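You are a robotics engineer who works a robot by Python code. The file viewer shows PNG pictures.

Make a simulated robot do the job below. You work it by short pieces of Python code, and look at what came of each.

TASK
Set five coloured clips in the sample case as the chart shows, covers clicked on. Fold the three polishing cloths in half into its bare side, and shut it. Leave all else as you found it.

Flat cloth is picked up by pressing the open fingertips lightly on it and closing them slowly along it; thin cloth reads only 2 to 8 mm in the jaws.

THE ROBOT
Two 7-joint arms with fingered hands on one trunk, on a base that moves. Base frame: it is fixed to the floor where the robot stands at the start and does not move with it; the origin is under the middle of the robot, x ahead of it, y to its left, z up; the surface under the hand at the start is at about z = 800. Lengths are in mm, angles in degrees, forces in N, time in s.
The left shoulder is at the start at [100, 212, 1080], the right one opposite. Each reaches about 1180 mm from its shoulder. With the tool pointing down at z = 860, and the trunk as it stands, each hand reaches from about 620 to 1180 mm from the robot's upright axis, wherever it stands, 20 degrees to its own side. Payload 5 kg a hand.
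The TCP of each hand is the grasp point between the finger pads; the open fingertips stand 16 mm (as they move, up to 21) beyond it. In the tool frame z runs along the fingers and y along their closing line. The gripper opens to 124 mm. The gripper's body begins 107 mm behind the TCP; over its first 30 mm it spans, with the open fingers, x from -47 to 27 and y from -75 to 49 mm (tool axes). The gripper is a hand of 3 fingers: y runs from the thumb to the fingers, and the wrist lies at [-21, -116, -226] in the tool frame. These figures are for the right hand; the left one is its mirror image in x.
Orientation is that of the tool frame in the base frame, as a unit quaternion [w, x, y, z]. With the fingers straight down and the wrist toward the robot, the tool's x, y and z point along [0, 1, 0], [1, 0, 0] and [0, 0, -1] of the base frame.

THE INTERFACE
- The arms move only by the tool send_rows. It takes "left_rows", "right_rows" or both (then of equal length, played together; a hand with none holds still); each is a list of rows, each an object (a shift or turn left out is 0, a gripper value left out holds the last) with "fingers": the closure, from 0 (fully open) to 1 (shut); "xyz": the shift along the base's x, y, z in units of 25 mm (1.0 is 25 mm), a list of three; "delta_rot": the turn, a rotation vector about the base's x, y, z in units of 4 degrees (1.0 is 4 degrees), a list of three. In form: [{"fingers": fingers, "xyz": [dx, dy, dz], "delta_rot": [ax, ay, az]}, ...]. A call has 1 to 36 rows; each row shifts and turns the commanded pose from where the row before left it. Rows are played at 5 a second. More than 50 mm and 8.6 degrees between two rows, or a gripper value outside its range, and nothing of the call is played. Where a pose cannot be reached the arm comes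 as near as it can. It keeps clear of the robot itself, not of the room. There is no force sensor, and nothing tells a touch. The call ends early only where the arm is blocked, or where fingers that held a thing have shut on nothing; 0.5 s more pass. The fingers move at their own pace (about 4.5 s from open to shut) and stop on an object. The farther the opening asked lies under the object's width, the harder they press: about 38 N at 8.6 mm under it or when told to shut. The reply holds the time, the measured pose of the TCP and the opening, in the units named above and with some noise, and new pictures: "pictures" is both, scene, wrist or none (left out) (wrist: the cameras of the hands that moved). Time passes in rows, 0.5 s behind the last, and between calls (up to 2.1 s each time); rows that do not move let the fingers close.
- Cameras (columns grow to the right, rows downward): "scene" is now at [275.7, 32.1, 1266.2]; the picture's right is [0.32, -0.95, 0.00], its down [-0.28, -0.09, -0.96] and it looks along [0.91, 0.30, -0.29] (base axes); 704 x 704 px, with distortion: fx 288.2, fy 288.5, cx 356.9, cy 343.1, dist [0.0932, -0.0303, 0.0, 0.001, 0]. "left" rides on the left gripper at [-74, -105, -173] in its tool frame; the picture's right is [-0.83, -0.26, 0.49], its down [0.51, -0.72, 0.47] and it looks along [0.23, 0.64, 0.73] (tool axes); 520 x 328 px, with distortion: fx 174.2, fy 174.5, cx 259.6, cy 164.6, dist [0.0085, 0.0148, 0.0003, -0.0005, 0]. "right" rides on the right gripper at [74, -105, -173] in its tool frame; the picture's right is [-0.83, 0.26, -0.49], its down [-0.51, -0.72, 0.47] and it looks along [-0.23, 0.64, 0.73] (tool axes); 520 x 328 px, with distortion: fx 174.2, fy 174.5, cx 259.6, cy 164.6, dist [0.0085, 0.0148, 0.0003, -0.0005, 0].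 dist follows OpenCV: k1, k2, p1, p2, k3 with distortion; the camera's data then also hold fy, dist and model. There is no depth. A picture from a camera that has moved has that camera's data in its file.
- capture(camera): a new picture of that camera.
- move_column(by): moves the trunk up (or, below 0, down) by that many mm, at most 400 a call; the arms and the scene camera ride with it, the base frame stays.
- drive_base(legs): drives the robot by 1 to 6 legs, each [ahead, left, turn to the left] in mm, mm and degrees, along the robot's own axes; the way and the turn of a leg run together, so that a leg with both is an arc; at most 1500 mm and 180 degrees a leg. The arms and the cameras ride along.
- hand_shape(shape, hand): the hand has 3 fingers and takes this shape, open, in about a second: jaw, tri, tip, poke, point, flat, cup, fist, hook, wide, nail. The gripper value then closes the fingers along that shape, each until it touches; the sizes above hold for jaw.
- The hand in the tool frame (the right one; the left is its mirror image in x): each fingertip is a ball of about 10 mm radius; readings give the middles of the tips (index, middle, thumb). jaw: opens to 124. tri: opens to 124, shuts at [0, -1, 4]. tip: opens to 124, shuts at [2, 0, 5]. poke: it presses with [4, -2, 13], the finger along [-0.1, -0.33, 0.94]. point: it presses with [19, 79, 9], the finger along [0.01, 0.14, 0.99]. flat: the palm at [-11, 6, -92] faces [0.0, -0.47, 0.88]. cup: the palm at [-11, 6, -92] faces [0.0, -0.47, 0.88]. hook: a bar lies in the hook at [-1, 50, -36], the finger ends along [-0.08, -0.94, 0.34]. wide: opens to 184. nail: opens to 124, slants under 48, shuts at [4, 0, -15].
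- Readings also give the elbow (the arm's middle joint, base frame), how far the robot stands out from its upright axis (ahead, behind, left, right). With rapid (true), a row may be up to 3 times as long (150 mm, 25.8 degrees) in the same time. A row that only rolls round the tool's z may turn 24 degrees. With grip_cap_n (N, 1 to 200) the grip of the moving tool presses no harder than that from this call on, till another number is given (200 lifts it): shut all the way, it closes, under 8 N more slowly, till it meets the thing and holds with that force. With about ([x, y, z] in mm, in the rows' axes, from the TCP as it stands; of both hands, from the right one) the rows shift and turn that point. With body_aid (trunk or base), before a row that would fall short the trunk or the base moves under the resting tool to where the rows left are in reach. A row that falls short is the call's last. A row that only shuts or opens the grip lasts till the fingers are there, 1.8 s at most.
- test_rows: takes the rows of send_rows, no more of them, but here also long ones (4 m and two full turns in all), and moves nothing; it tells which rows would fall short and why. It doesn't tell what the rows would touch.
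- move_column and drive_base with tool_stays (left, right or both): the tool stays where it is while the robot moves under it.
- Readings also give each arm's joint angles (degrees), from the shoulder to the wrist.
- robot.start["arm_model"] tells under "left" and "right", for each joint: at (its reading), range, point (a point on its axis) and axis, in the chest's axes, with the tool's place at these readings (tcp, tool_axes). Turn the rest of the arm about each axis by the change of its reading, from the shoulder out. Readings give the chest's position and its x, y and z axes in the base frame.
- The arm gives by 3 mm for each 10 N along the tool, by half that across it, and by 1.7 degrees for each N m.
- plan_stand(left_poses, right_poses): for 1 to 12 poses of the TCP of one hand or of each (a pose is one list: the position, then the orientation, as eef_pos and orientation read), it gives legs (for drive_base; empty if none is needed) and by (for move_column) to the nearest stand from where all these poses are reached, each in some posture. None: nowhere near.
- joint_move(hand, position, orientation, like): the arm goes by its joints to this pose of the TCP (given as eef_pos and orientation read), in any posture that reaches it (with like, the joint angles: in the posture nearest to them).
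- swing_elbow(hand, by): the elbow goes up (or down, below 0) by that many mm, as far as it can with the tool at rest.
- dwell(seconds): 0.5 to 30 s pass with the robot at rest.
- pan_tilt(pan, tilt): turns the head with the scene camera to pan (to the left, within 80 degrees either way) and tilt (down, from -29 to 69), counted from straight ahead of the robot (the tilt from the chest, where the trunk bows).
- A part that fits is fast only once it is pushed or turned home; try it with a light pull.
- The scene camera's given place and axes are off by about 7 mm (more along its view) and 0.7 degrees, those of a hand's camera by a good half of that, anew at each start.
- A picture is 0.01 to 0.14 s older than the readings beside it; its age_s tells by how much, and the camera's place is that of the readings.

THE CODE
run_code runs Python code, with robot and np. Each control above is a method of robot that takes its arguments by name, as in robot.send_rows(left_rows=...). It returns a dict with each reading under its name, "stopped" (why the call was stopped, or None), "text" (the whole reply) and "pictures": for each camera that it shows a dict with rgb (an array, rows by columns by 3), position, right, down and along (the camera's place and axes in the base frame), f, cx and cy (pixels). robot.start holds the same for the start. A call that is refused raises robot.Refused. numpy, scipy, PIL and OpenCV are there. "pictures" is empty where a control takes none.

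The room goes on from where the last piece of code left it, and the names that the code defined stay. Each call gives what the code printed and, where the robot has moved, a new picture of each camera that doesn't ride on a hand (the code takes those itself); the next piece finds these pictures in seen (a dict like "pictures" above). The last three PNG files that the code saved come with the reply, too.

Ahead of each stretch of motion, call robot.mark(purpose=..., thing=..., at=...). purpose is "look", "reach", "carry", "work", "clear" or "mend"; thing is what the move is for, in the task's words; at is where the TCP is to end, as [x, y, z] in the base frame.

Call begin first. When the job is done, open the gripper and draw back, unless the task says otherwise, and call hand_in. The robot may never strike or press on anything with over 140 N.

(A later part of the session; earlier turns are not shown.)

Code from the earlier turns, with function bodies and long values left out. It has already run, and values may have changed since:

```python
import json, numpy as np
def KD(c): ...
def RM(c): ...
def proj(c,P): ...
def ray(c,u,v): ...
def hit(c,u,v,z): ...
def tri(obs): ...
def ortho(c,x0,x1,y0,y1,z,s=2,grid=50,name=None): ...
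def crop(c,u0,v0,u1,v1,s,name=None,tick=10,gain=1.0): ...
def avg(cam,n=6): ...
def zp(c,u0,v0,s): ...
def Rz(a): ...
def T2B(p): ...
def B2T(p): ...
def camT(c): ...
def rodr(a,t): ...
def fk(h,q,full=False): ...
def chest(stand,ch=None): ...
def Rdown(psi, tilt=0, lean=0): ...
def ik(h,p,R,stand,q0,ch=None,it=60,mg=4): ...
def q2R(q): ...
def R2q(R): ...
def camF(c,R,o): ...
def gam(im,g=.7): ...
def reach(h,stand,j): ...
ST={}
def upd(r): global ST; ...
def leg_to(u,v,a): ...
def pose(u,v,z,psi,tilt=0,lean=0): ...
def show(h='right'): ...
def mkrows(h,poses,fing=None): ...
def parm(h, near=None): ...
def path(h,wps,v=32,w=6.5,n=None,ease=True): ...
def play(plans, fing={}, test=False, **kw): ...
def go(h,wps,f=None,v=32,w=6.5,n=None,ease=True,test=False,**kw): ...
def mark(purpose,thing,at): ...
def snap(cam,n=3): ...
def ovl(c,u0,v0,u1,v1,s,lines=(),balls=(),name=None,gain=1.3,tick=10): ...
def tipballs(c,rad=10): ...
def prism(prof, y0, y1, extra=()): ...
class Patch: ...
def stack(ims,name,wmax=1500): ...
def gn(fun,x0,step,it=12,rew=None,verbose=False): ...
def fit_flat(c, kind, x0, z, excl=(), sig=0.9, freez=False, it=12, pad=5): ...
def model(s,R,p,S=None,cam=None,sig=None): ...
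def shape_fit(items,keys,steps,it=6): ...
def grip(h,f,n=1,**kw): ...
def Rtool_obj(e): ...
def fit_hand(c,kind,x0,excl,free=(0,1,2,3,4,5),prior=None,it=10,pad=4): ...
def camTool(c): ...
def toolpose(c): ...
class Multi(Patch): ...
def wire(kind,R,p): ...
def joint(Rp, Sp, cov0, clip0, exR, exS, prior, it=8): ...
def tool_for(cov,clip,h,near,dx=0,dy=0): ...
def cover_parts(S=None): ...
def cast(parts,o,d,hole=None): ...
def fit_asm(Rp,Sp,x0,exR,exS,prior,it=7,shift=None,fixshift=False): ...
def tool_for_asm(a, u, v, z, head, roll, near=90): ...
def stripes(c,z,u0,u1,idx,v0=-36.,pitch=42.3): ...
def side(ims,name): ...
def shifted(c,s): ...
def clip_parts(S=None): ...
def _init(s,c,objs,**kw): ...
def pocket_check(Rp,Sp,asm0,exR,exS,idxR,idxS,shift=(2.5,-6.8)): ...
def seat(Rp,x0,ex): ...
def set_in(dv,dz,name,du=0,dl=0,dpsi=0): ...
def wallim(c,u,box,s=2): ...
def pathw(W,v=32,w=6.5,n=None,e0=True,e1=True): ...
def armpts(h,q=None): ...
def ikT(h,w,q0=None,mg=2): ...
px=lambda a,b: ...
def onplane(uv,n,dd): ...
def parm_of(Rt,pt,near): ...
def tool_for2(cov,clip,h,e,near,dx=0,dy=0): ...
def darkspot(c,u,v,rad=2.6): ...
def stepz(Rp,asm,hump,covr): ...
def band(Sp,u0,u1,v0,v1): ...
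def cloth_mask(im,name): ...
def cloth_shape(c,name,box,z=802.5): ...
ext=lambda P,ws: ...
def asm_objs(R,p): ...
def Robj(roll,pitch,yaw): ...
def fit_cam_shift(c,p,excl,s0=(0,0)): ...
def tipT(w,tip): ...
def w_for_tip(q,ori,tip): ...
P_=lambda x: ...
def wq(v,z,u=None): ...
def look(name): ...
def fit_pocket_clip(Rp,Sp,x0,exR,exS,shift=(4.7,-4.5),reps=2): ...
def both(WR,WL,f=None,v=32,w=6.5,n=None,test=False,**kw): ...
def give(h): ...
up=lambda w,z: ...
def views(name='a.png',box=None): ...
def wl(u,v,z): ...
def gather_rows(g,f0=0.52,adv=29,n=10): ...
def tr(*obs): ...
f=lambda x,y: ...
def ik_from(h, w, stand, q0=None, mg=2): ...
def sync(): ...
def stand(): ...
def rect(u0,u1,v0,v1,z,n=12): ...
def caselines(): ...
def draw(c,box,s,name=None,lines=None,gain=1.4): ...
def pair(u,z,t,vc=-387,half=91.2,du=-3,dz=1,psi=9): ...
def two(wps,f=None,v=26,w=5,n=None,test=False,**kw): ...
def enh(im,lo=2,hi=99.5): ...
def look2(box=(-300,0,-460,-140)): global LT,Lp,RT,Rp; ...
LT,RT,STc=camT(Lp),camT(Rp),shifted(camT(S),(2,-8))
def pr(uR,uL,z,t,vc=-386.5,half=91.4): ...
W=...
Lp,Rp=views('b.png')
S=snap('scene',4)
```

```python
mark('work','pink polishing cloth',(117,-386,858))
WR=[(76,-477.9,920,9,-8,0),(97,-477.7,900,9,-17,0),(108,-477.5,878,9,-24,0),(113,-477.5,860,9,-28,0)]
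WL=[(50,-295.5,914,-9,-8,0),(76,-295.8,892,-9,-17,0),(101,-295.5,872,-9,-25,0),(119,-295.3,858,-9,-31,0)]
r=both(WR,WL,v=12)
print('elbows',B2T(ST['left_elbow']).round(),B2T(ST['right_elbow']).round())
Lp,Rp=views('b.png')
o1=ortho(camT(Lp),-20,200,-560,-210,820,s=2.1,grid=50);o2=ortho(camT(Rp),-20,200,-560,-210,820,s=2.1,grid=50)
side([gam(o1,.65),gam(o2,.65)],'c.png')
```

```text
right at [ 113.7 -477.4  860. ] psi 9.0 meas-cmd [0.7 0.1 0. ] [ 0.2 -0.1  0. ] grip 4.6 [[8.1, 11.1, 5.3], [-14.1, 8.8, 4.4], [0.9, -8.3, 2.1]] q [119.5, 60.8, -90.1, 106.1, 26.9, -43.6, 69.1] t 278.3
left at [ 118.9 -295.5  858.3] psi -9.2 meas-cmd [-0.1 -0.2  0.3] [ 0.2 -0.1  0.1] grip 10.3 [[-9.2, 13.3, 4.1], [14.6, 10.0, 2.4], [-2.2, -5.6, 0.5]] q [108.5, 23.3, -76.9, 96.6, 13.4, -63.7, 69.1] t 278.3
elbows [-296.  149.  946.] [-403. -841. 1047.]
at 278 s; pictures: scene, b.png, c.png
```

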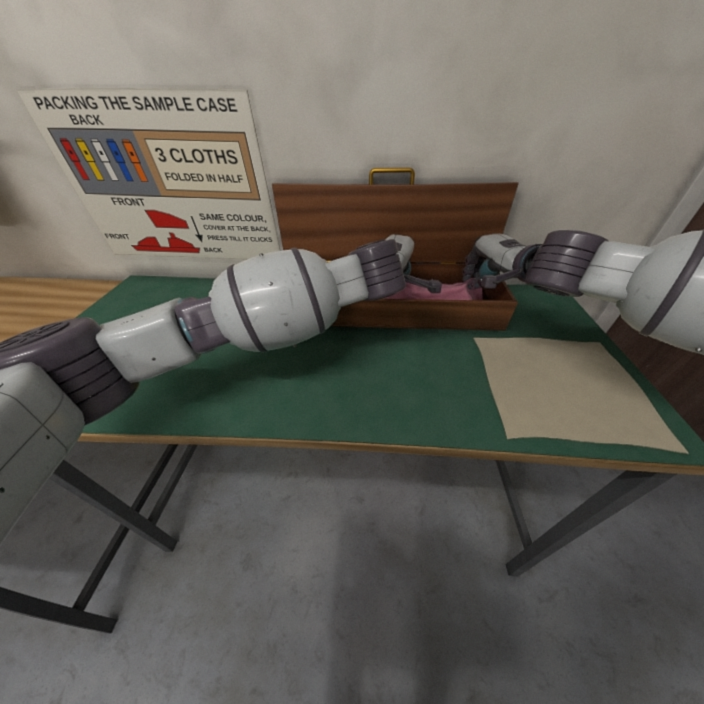

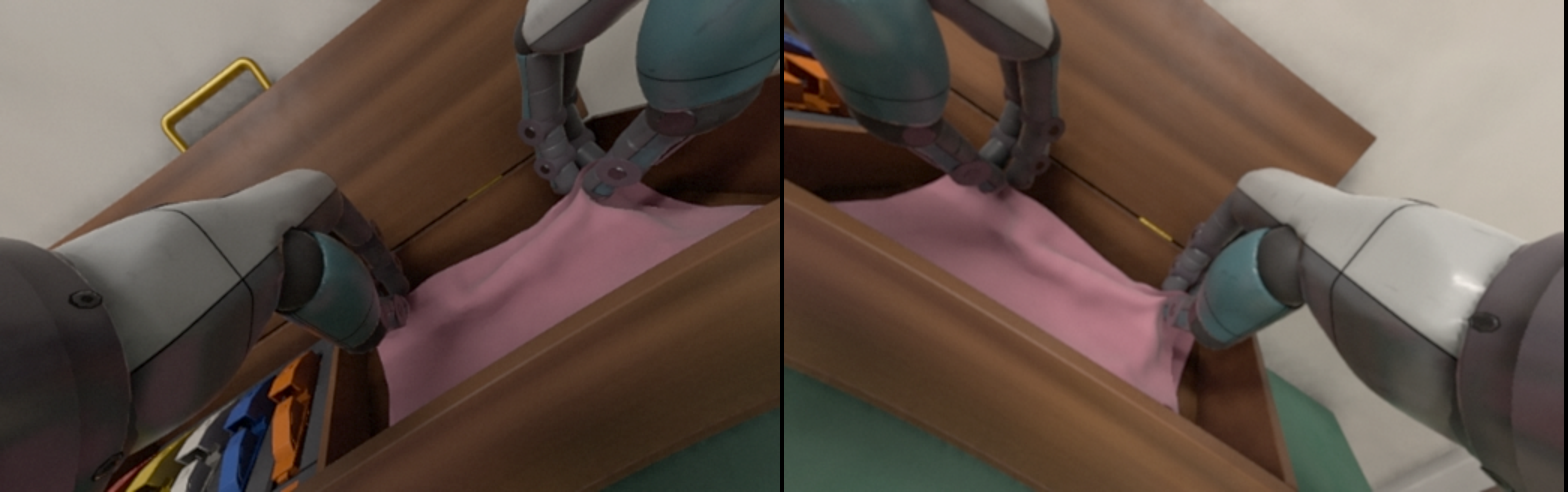

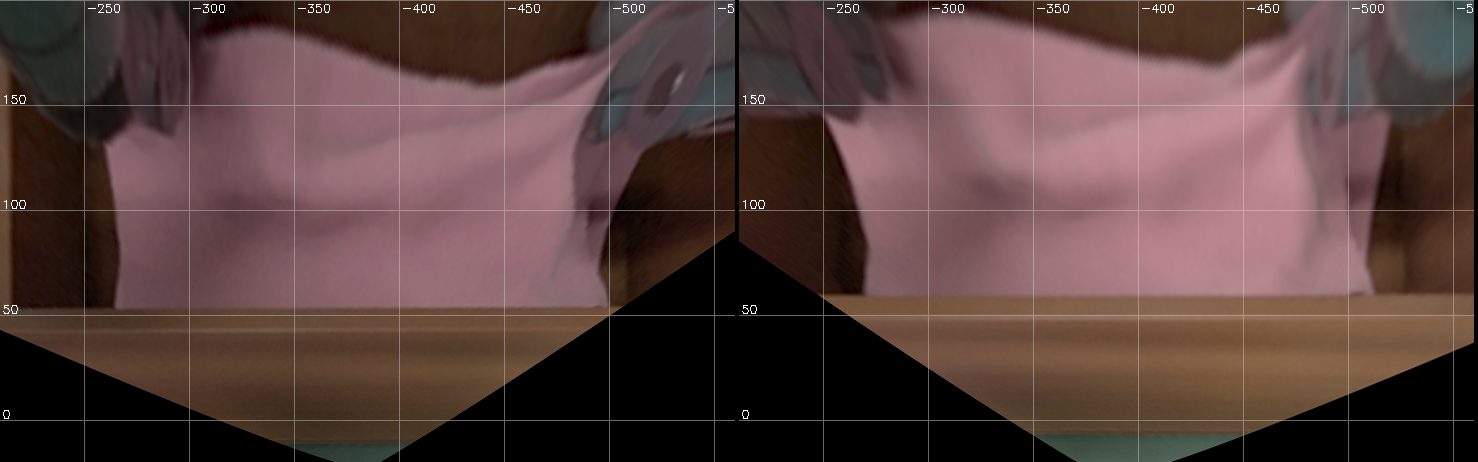

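```python
mark('clear','pink polishing cloth',(100,-386,945))
r=upd(robot.send_rows(left_rows=[{'fingers':.84},{}],right_rows=[{'fingers':.84},{}]))
if r['stopped']: sync()
WR=[(126,-477.5,866,9,-28,0),(124,-478,890,9,-23,0),(112,-479,920,9,-13,0),(100,-480,945,9,-3,0)]
WL=[(128,-295.3,864,-9,-31,0),(124,-295,889,-9,-25,0),(110,-294,919,-9,-14,0),(97,-293,944,-9,-3.5,0)]
r=both(WR,WL,v=16)
Lp,Rp=views('b.png')
o1=ortho(camT(Lp),-20,200,-560,-210,822,s=2.1,grid=50);o2=ortho(camT(Rp),-20,200,-560,-210,822,s=2.1,grid=50)
side([gam(o1,.65),gam(o2,.65)],'c.png')
```

```text
right at [ 100.  -479.4  945.3] psi 9.1 meas-cmd [0.  0.6 0.3] [-0.1  0.1 -0.1] grip 20.1 [[8.0, 18.9, 4.6], [-15.6, 19.0, 5.0], [0.1, -20.9, 3.9]] q [135.8, 54.1, -92.8, 94.9, 70.9, -62.1, 40.9] t 282.3
left at [  97.1 -292.3  943.4] psi -9.1 meas-cmd [ 0.1  0.7 -0.6] [0.2 0.  0.1] grip 19.0 [[-7.9, 20.0, 4.7], [16.0, 20.3, 4.6], [0.5, -21.0, 4.1]] q [120.7, 17.5, -71.4, 84.6, 51.3, -80.4, 50.5] t 282.3
at 282 s; pictures: scene, b.png, c.png
```

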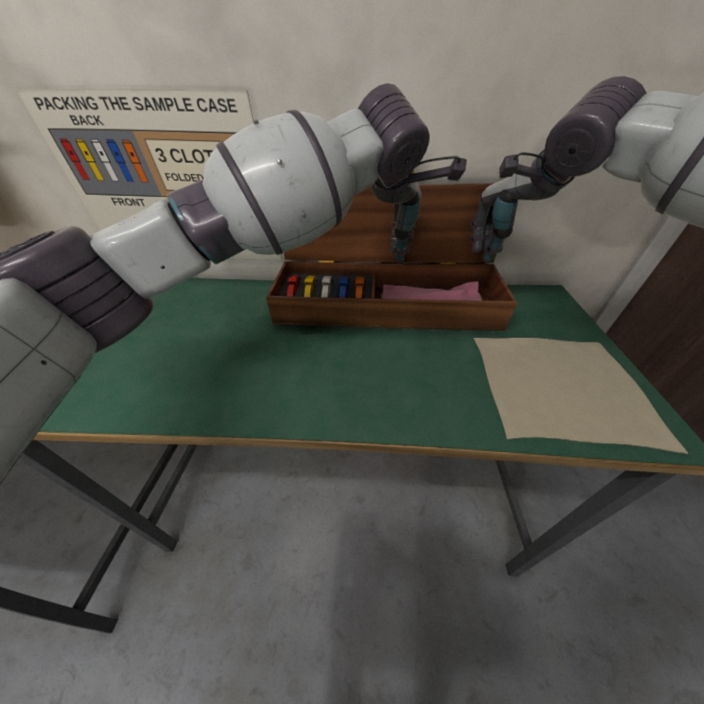

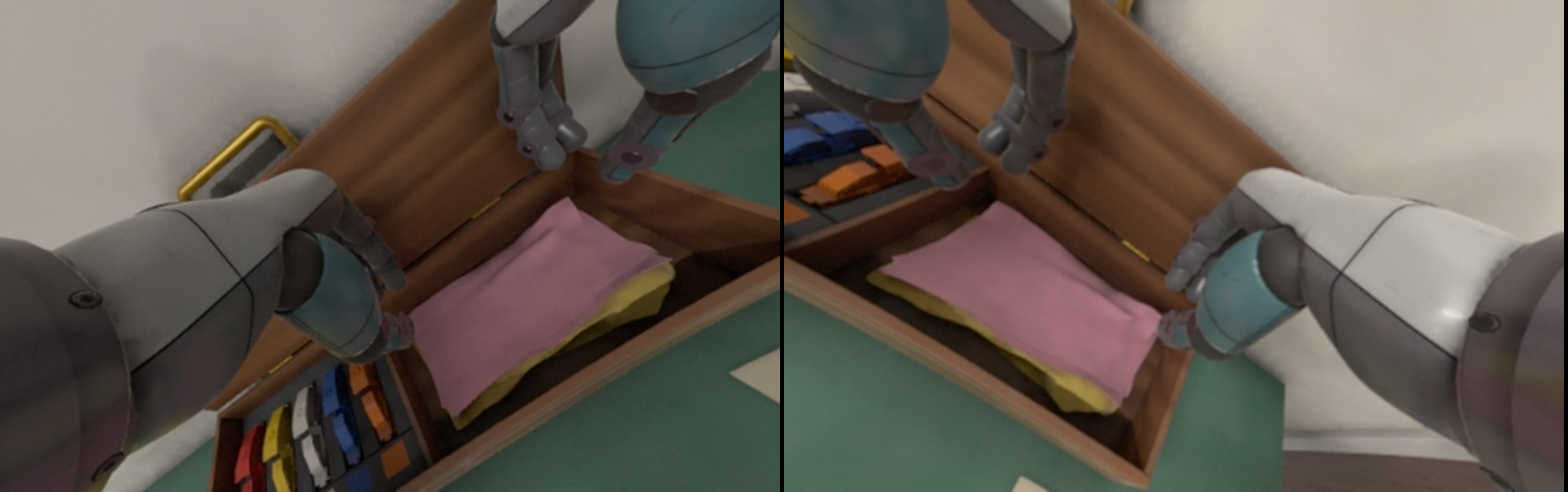

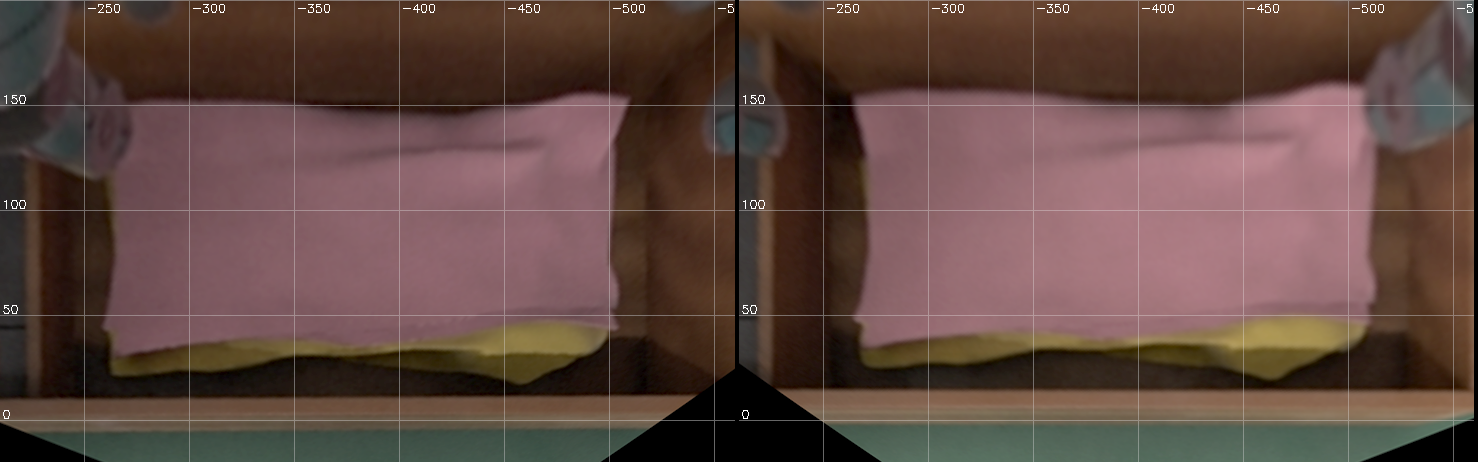

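```python
mark('look','floor beside the table, toward the cream cloth',(100,-386,945))
r=upd(robot.pan_tilt(pan=-55,tilt=45))
for stnd in[(-803,-252,3.7),(-803,-480,3.7)]:
    print(stnd)
    for nm,vc,w in[('front',-385,(40,1020,0)),('endB',-385,(120,860,-30)),('cream',-589,(-143,812,0)),('creamup',-589,(-143,1020,0))]:
        out=[]
        for h,s in(('left',1),('right',-1)):
            q,e,pts=ik_from(h,(w[0],vc+s*92,w[1],-9*s,w[2],0),stnd)
            out.append((np.round(q).astype(int).tolist(),float(np.round(e,1)),pts[3].round().tolist()))
        print('  ',nm,out)
```

```text
(-803, -252, 3.7)
   front [([134, 20, -80, 90, 66, -82, 57], 0.0, [-272.0, 128.0, 1146.0]), ([128, 55, -72, 101, 71, -80, 39], 0.0, [-367.0, -812.0, 1100.0])]
   endB [([103, 22, -70, 96, 13, -65, 62], 0.0, [-303.0, 138.0, 911.0]), ([106, 60, -74, 106, 25, -45, 63], 0.0, [-408.0, -836.0, 995.0])]
   cream [([128, 3, -97, 103, 53, -83, 92], 0.0, [-239.0, -18.0, 1091.0]), ([105, 92, -75, 122, 69, -52, 32], 0.0, [-639.0, -935.0, 1082.0])]
   creamup [([143, 3, -86, 100, 70, -89, 84], 0.0, [-259.0, -16.0, 1217.0]), ([115, 88, -56, 118, 85, -76, 26], 0.0, [-612.0, -931.0, 1090.0])]
(-803, -480, 3.7)
   front [([130, 42, -74, 96, 70, -80, 41], 0.0, [-359.0, 54.0, 1110.0]), ([134, 34, -80, 97, 67, -83, 57], 0.0, [-265.0, -900.0, 1140.0])]
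   endB [([99, 43, -63, 102, 24, -51, 53], 0.0, [-403.0, 63.0, 923.0]), ([108, 37, -76, 103, 16, -64, 70], 0.0, [-291.0, -923.0, 960.0])]
   cream [([124, 31, -93, 123, 49, -81, 83], 0.0, [-306.0, -18.0, 1060.0]), ([110, 70, -78, 132, 52, -72, 62], 0.0, [-468.0, -1108.0, 1031.0])]
   creamup [([140, 31, -83, 119, 71, -88, 76], 0.0, [-316.0, -23.0, 1185.0]), ([132, 67, -72, 128, 75, -86, 55], 0.0, [-445.0, -1097.0, 1112.0])]
at 284 s; pictures: scene
```

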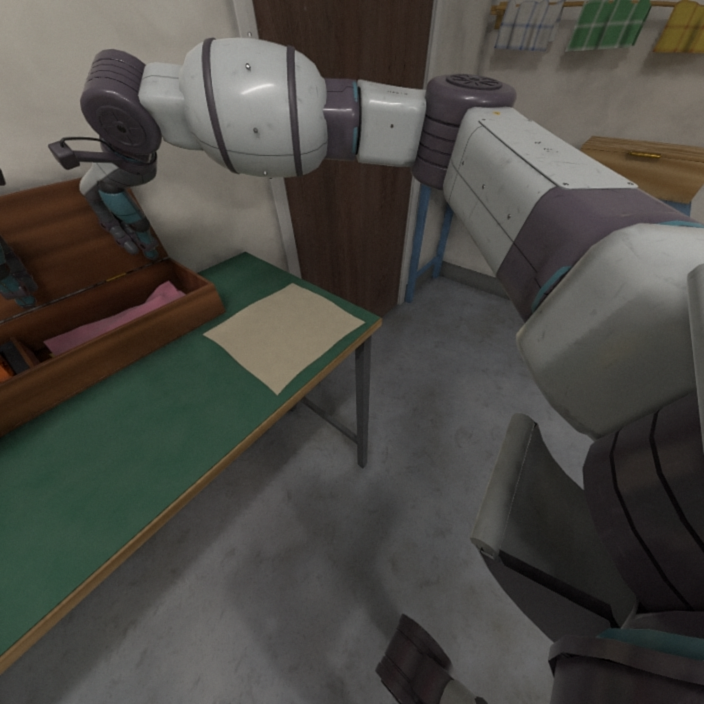

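```python
WR=[(20,-515,945,9,0,0),(-70,-595,922,9,0,0),(-132,-665,878,9,0,0),(-148,-686,835,9,0,0)]
WL=[(18,-328,944,-9,-.7,0),(-70,-408,921,-9,-.7,0),(-130,-478,877,-9,-.7,0),(-145.5,-499,834,-9,-.7,0)]
both(WR,WL,f=0.52,v=28,test=True)
mark('reach','cream polishing cloth',(-147,-592,835))
r=upd(robot.pan_tilt(pan=-15,tilt=42))
r=both(WR,WL,f=0.52,v=28)
print('elbows',B2T(ST['left_elbow']).round(),B2T(ST['right_elbow']).round())
look2((-300,0,-750,-430))
```

```text
16 rows: every row is in reach
left fingertips at the last pose, as now bent (base frame): [[694.0, -59.0, 829.0], [693.0, -35.0, 829.0], [653.0, -53.0, 830.0]]
right fingertips at the last pose, as now bent (base frame): [[725.0, -222.0, 830.0], [733.0, -244.0, 830.0], [690.0, -244.0, 831.0]]
right at [-147.9 -686.6  835.3] psi 9.0 meas-cmd [ 0.1 -0.6  0.3] [-0.2 -0.1 -0. ] grip 57.0 [[7.2, 38.3, 5.0], [-15.3, 40.1, 4.9], [-0.4, -40.1, 4.1]] q [128.0, 93.0, -94.2, 122.3, 70.9, -54.5, 30.0] t 289.2
left at [-145.5 -498.2  833.3] psi -9.0 meas-cmd [ 0.   0.8 -0.7] [ 0.1 -0.   0. ] grip 58.9 [[-7.9, 39.9, 5.0], [16.3, 40.5, 4.7], [0.1, -40.8, 3.8]] q [114.6, 2.3, -82.0, 103.8, 42.4, -96.1, 81.6] t 289.2
elbows [-248.  -21.  987.] [-649. -936. 1078.]
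at 289 s; pictures: scene, b.png, c.png
```

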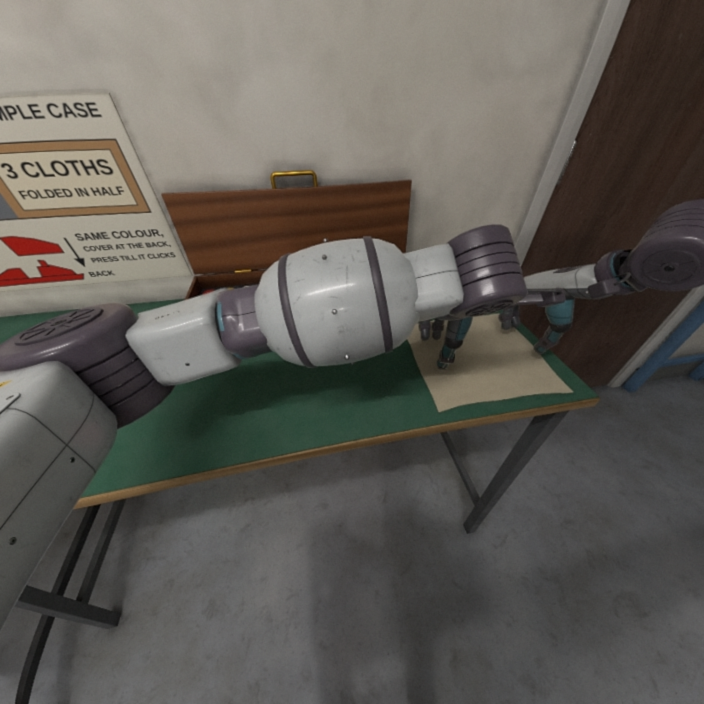

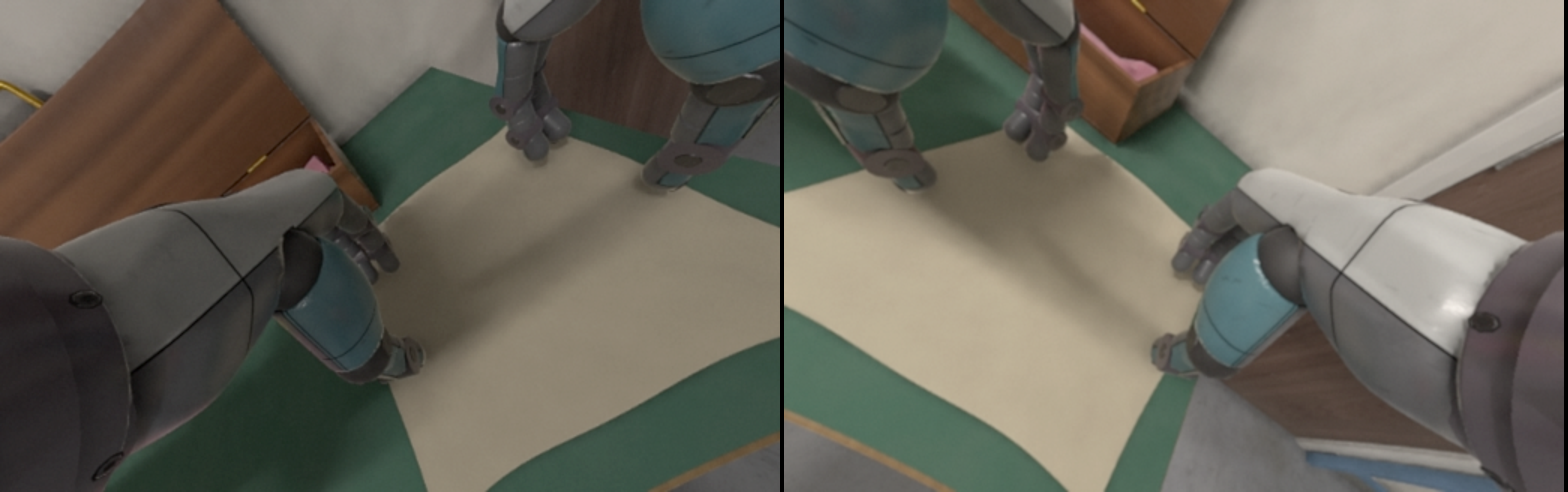

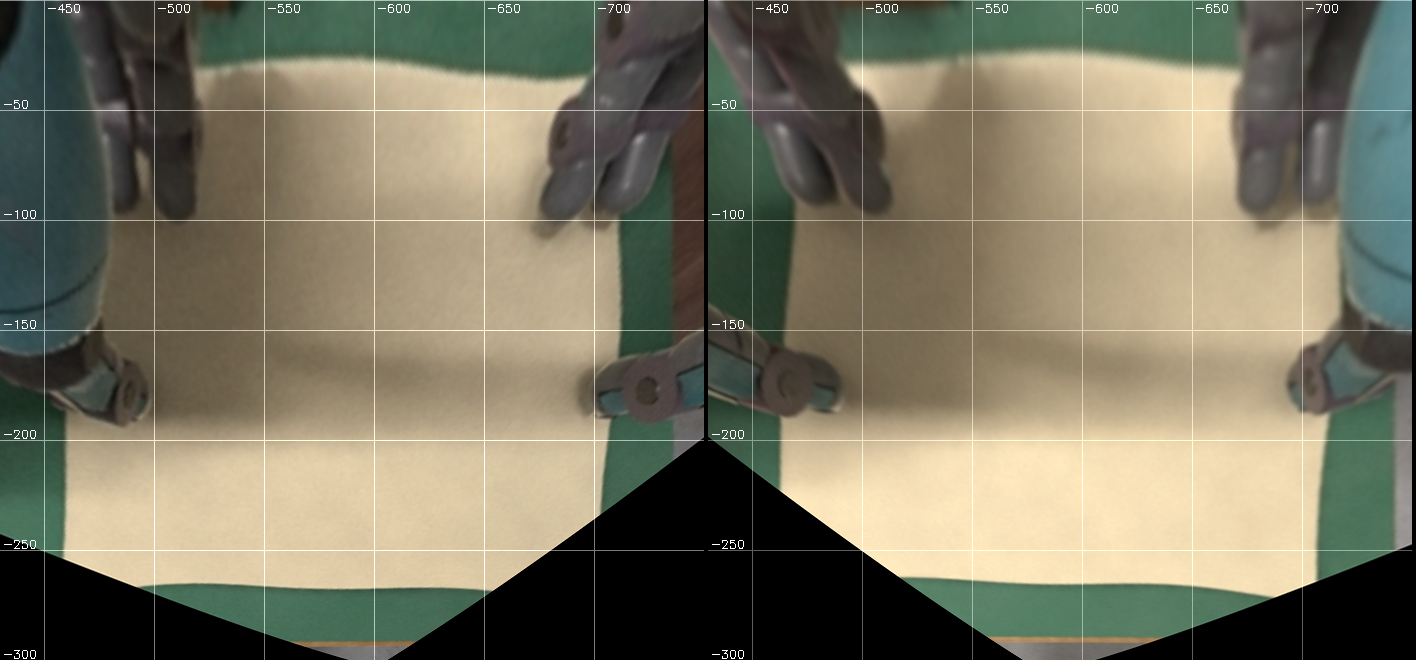

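```python
mark('reach','cream polishing cloth',(-150,-590,813))
r=both([(-151.2,-683,823,9,0,0),(-151.2,-683,813.5,9,0,0)],[(-148.7,-498,822,-9,-.7,0),(-148.7,-498,812.7,-9,-.7,0)],v=8)
print(give('right'),give('left'))
```

```text
right at [-150.2 -682.9  816.7] psi 9.0 meas-cmd [1.  0.1 3.2] [-0.3 -0.2 -0. ] grip 57.4 [[7.2, 38.3, 5.0], [-15.3, 40.1, 4.9], [-0.4, -40.1, 4.1]] q [126.1, 92.9, -95.0, 122.7, 68.4, -52.4, 31.7] t 290.5
left at [-148.8 -497.4  815.9] psi -9.0 meas-cmd [-0.1  0.6  3.2] [ 0.3 -0.1  0. ] grip 59.3 [[-7.9, 39.9, 5.0], [16.3, 40.5, 4.7], [0.1, -40.7, 3.7]] q [113.2, 2.5, -82.8, 103.9, 41.1, -95.5, 81.9] t 290.5
[1.02658788 0.14950663 3.2       ] [-0.06408972  0.5529419   3.2       ]
at 291 s; pictures: scene
```

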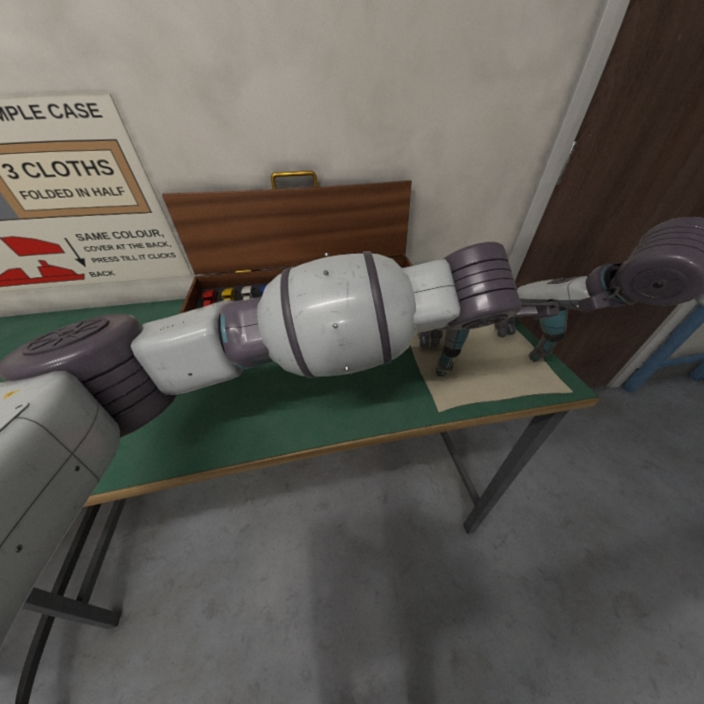

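```python
mark('work','cream polishing cloth',(-150,-590,813))
fs=[{'fingers':x} for x in(0.55,0.58,0.61,0.64,0.67,0.70)]
r=upd(robot.send_rows(left_rows=fs,right_rows=fs,grip_cap_n=15))
if r['stopped']: sync()
show('left');show('right')
look2((-300,0,-750,-430))
```

```text
left at [-148.4 -497.4  815.7] psi -9.0 meas-cmd [0.3 0.6 3. ] [ 0.1 -0.2  0. ] grip 39.5 [[-8.0, 29.0, 4.5], [15.6, 27.5, 5.8], [-0.7, -30.7, 3.6]] q [113.2, 2.6, -82.9, 104.1, 40.9, -95.5, 82.0] t 295.5
right at [-149.9 -682.7  816.9] psi 9.0 meas-cmd [1.3 0.3 3.4] [-0.5  0.1 -0. ] grip 30.8 [[8.2, 26.2, 4.7], [-14.4, 25.4, 4.7], [0.9, -24.1, 3.2]] q [126.1, 93.0, -94.9, 122.8, 68.4, -52.1, 31.7] t 295.5
at 296 s; pictures: scene, b.png, c.png
```

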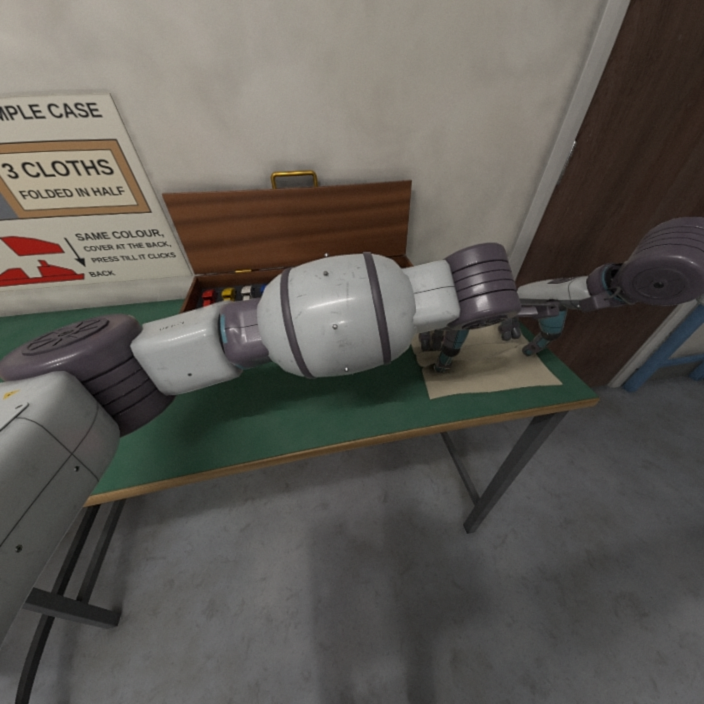

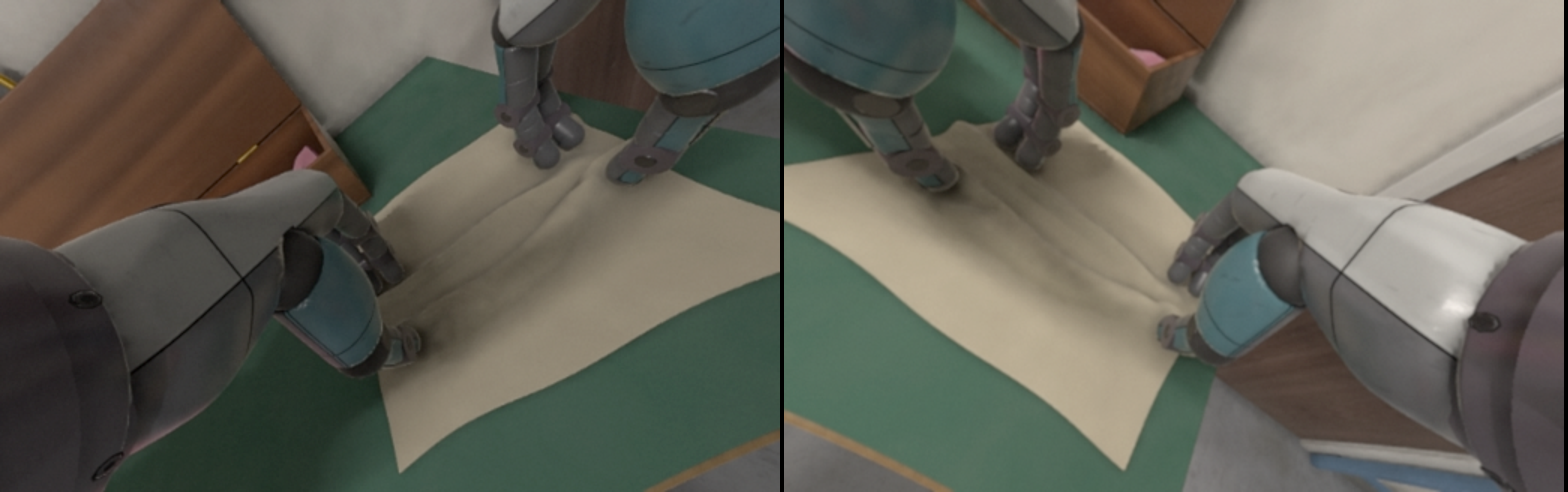

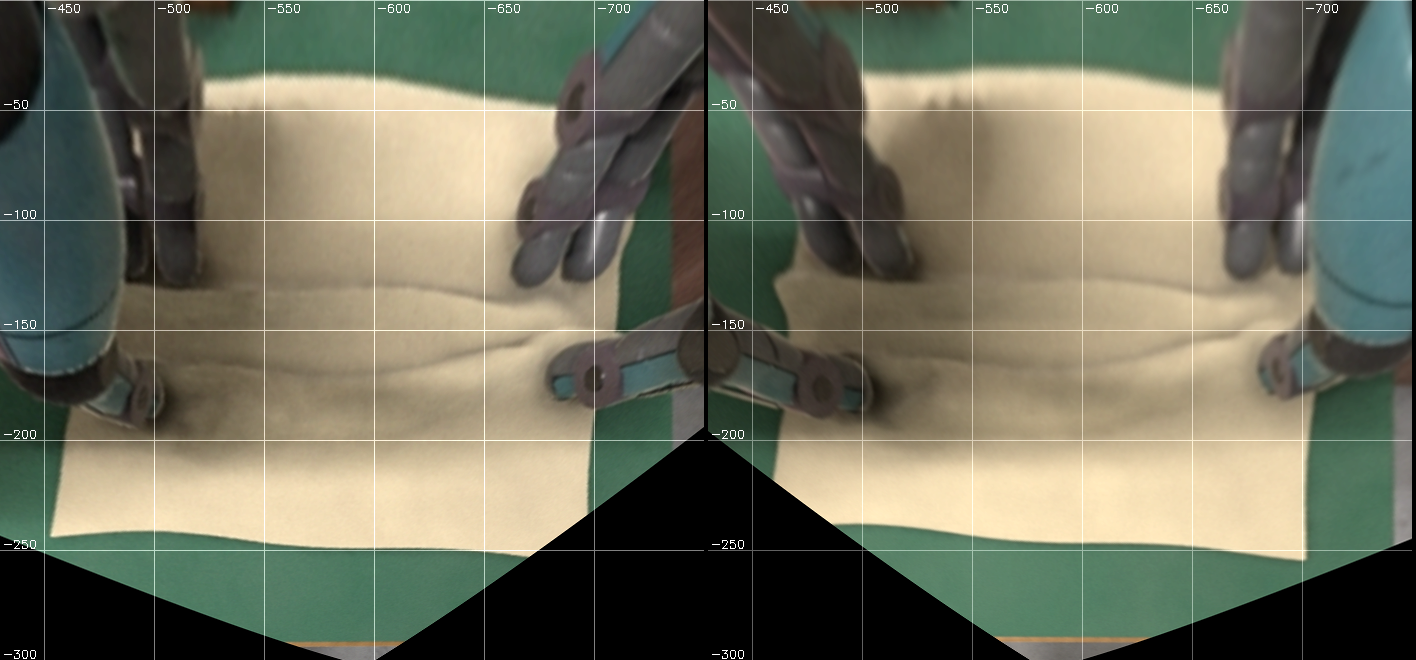

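```python
fs=[{'fingers':x} for x in(0.73,0.76,0.79,0.82,0.85,0.88,1.0)]
r=upd(robot.send_rows(left_rows=fs,right_rows=fs,grip_cap_n=15))
if r['stopped']: sync()
show('left');show('right')
look2((-300,0,-750,-430))
a=enh(crop(Lp,340,70,440,160,7));b=enh(crop(Rp,95,70,195,160,7))
side([b,a],'a.png')
```

```text
left at [-148.2 -497.5  813.7] psi -9.0 meas-cmd [0.5 0.5 1. ] [-0.  -0.1  0. ] grip 12.2 [[-9.3, 8.9, 1.7], [15.3, 11.1, 3.2], [-0.8, -4.8, -1.0]] q [113.1, 2.6, -83.1, 104.1, 40.7, -95.4, 82.1] t 297.8
right at [-150.5 -682.6  815.2] psi 9.1 meas-cmd [0.7 0.4 1.7] [-0.1 -0.1 -0.1] grip 15.6 [[8.1, 13.6, 3.3], [-15.4, 13.8, 3.1], [1.1, -6.5, 0.1]] q [126.0, 92.9, -95.0, 122.7, 68.5, -52.4, 31.6] t 297.8
at 298 s; pictures: scene, b.png, c.png, a.png
```

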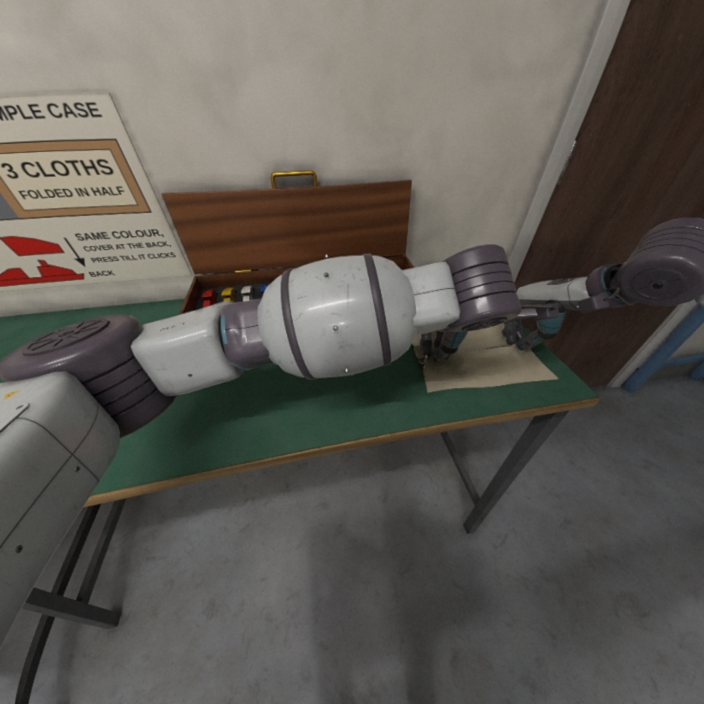

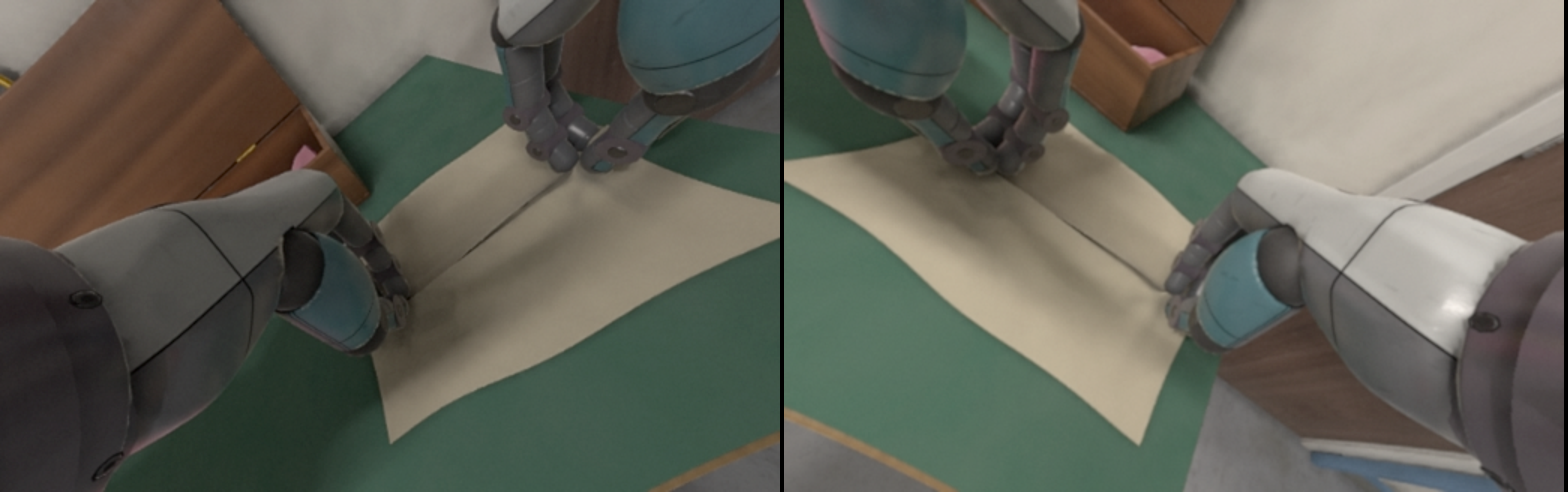

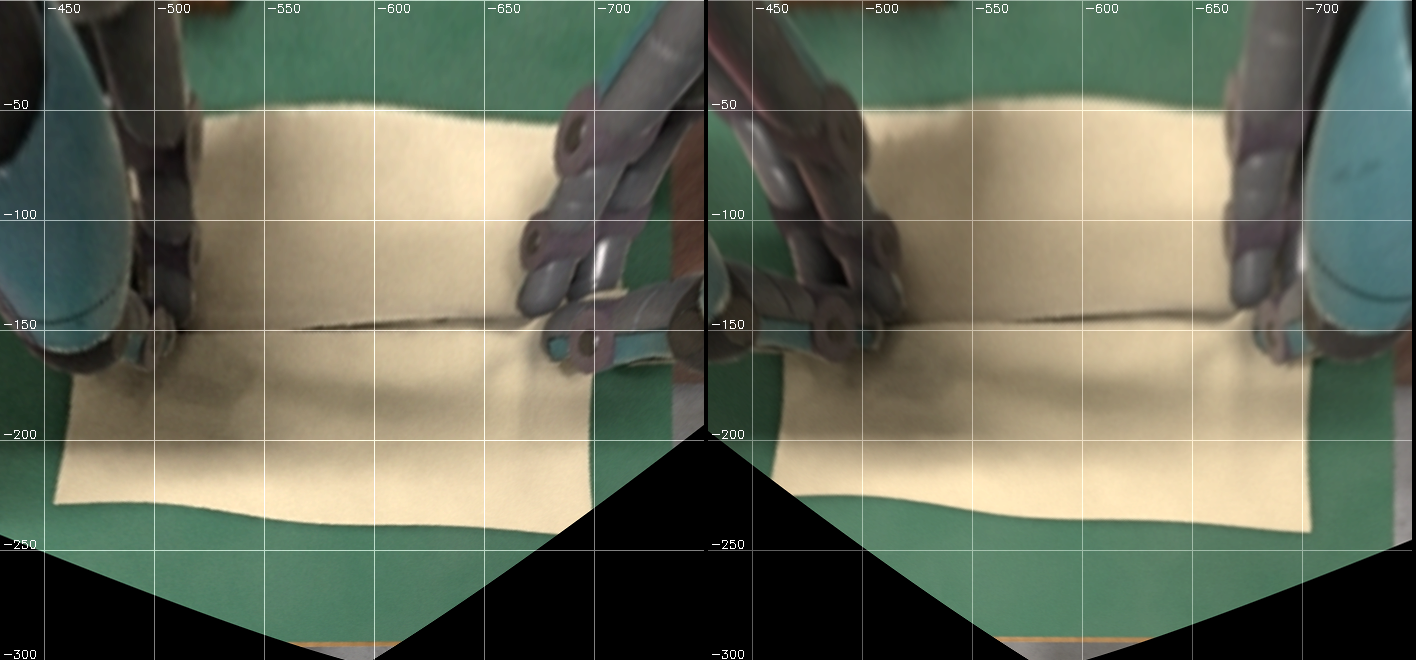

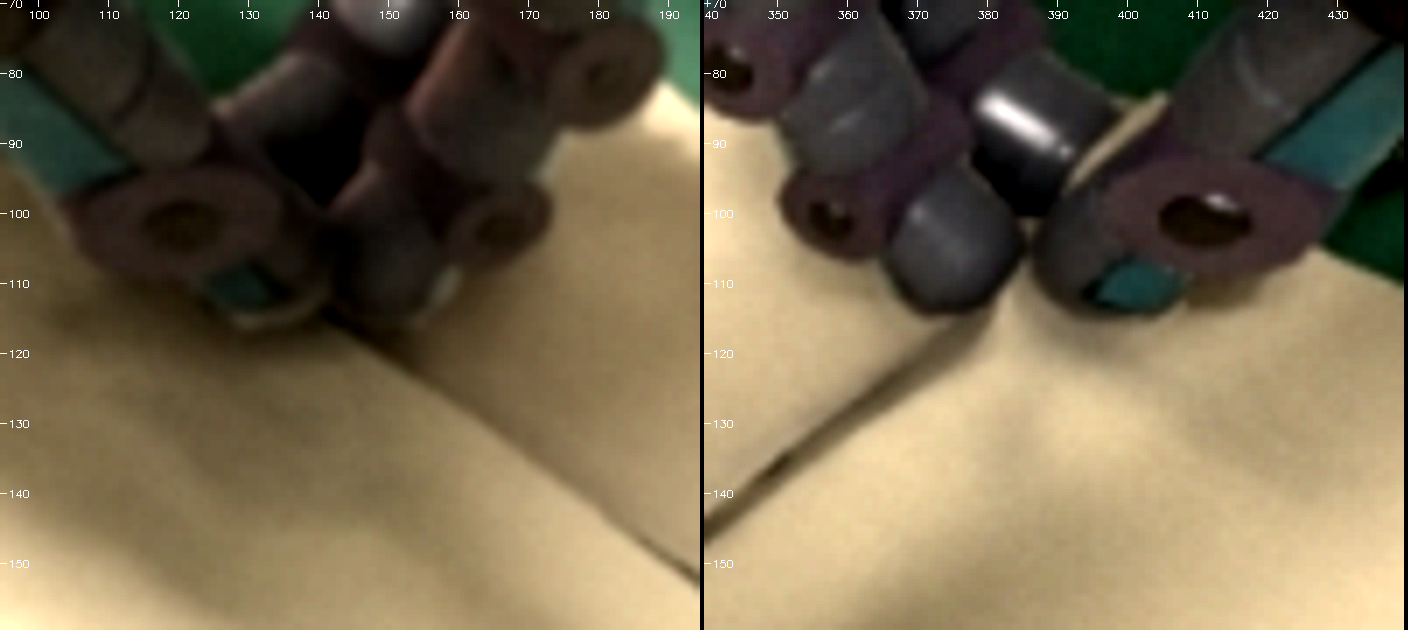

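```python
mark('work','cream polishing cloth',(-150,-590,836))
r=both([(-150.5,-682,836,9,0,0)],[(-148.7,-498.5,834,-9,-.7,0)],n=5)
look2((-300,0,-750,-430))
a=enh(crop(Lp,340,70,440,160,7));b=enh(crop(Rp,95,70,195,160,7))
side([b,a],'a.png')
```

```text
STOPPED: stopped in row 5 (left hand): the held thing left the tool; the commanded pose is now the measured one
t: 299.3
left_eef_pos: [671.0, -51.6, 833.0]
left_orientation: [0.004, 0.691, 0.723, 0.003]
left_grip_width: 0.0
left_shape: jaw
left_fingertips: [[-9.6, 8.5, 4.8], [14.9, 6.8, 4.7], [-0.6, -8.2, 3.5]]
left_joint angles: [114.8, 2.4, -82.0, 104.3, 42.5, -96.4, 81.9]
left_elbow: [478.0, 396.0, 985.9]
right_eef_pos: [707.0, -233.2, 835.5]
right_orientation: [0.0, 0.569, 0.822, 0.0]
right_grip_width: 6.8
right_shape: jaw
right_fingertips: [[8.4, 12.1, 4.3], [-16.8, 9.8, 3.2], [0.7, -7.0, 1.1]]
right_joint angles: [127.0, 93.0, -92.8, 122.8, 70.9, -55.0, 30.6]
right_elbow: [270.2, -582.0, 1077.1]
left joints allow a turn about the tool's z of: [240.0, -100.0]
right joints allow a turn about the tool's z of: [130.0, -200.0]
trunk travel left (down, up): [-268.0, 296.0]
robot x, y, heading: [-19.4, 56.7, 15.3]
stands out: [700.0, 300.0, 280.0, 770.0]
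chest position: [60.9, 77.7, 1090.9]
chest axes: [[0.775, 0.2124, -0.5952], [-0.2644, 0.9644, 0.0], [0.574, 0.1573, 0.8036]]
head pan, tilt: [-14.9, 42.0]
stopped in row 5 (left hand): the held thing left the tool; the commanded pose is now the measured one
right at [-149.8 -682.5  835.5] psi 9.0 meas-cmd [0. 0. 0.] [0. 0. 0.] grip 6.8 [[8.4, 12.1, 4.3], [-16.8, 9.8, 3.2], [0.7, -7.0, 1.1]] q [127.0, 93.0, -92.8, 122.8, 70.9, -55.0, 30.6] t 299.3
left at [-148.5 -497.4  833. ] psi -9.0 meas-cmd [0. 0. 0.] [0. 0. 0.] grip 0.0 [[-9.6, 8.5, 4.8], [14.9, 6.8, 4.7], [-0.6, -8.2, 3.5]] q [114.8, 2.4, -82.0, 104.3, 42.5, -96.4, 81.9] t 299.3
at 299 s; pictures: scene, b.png, c.png, a.png
```

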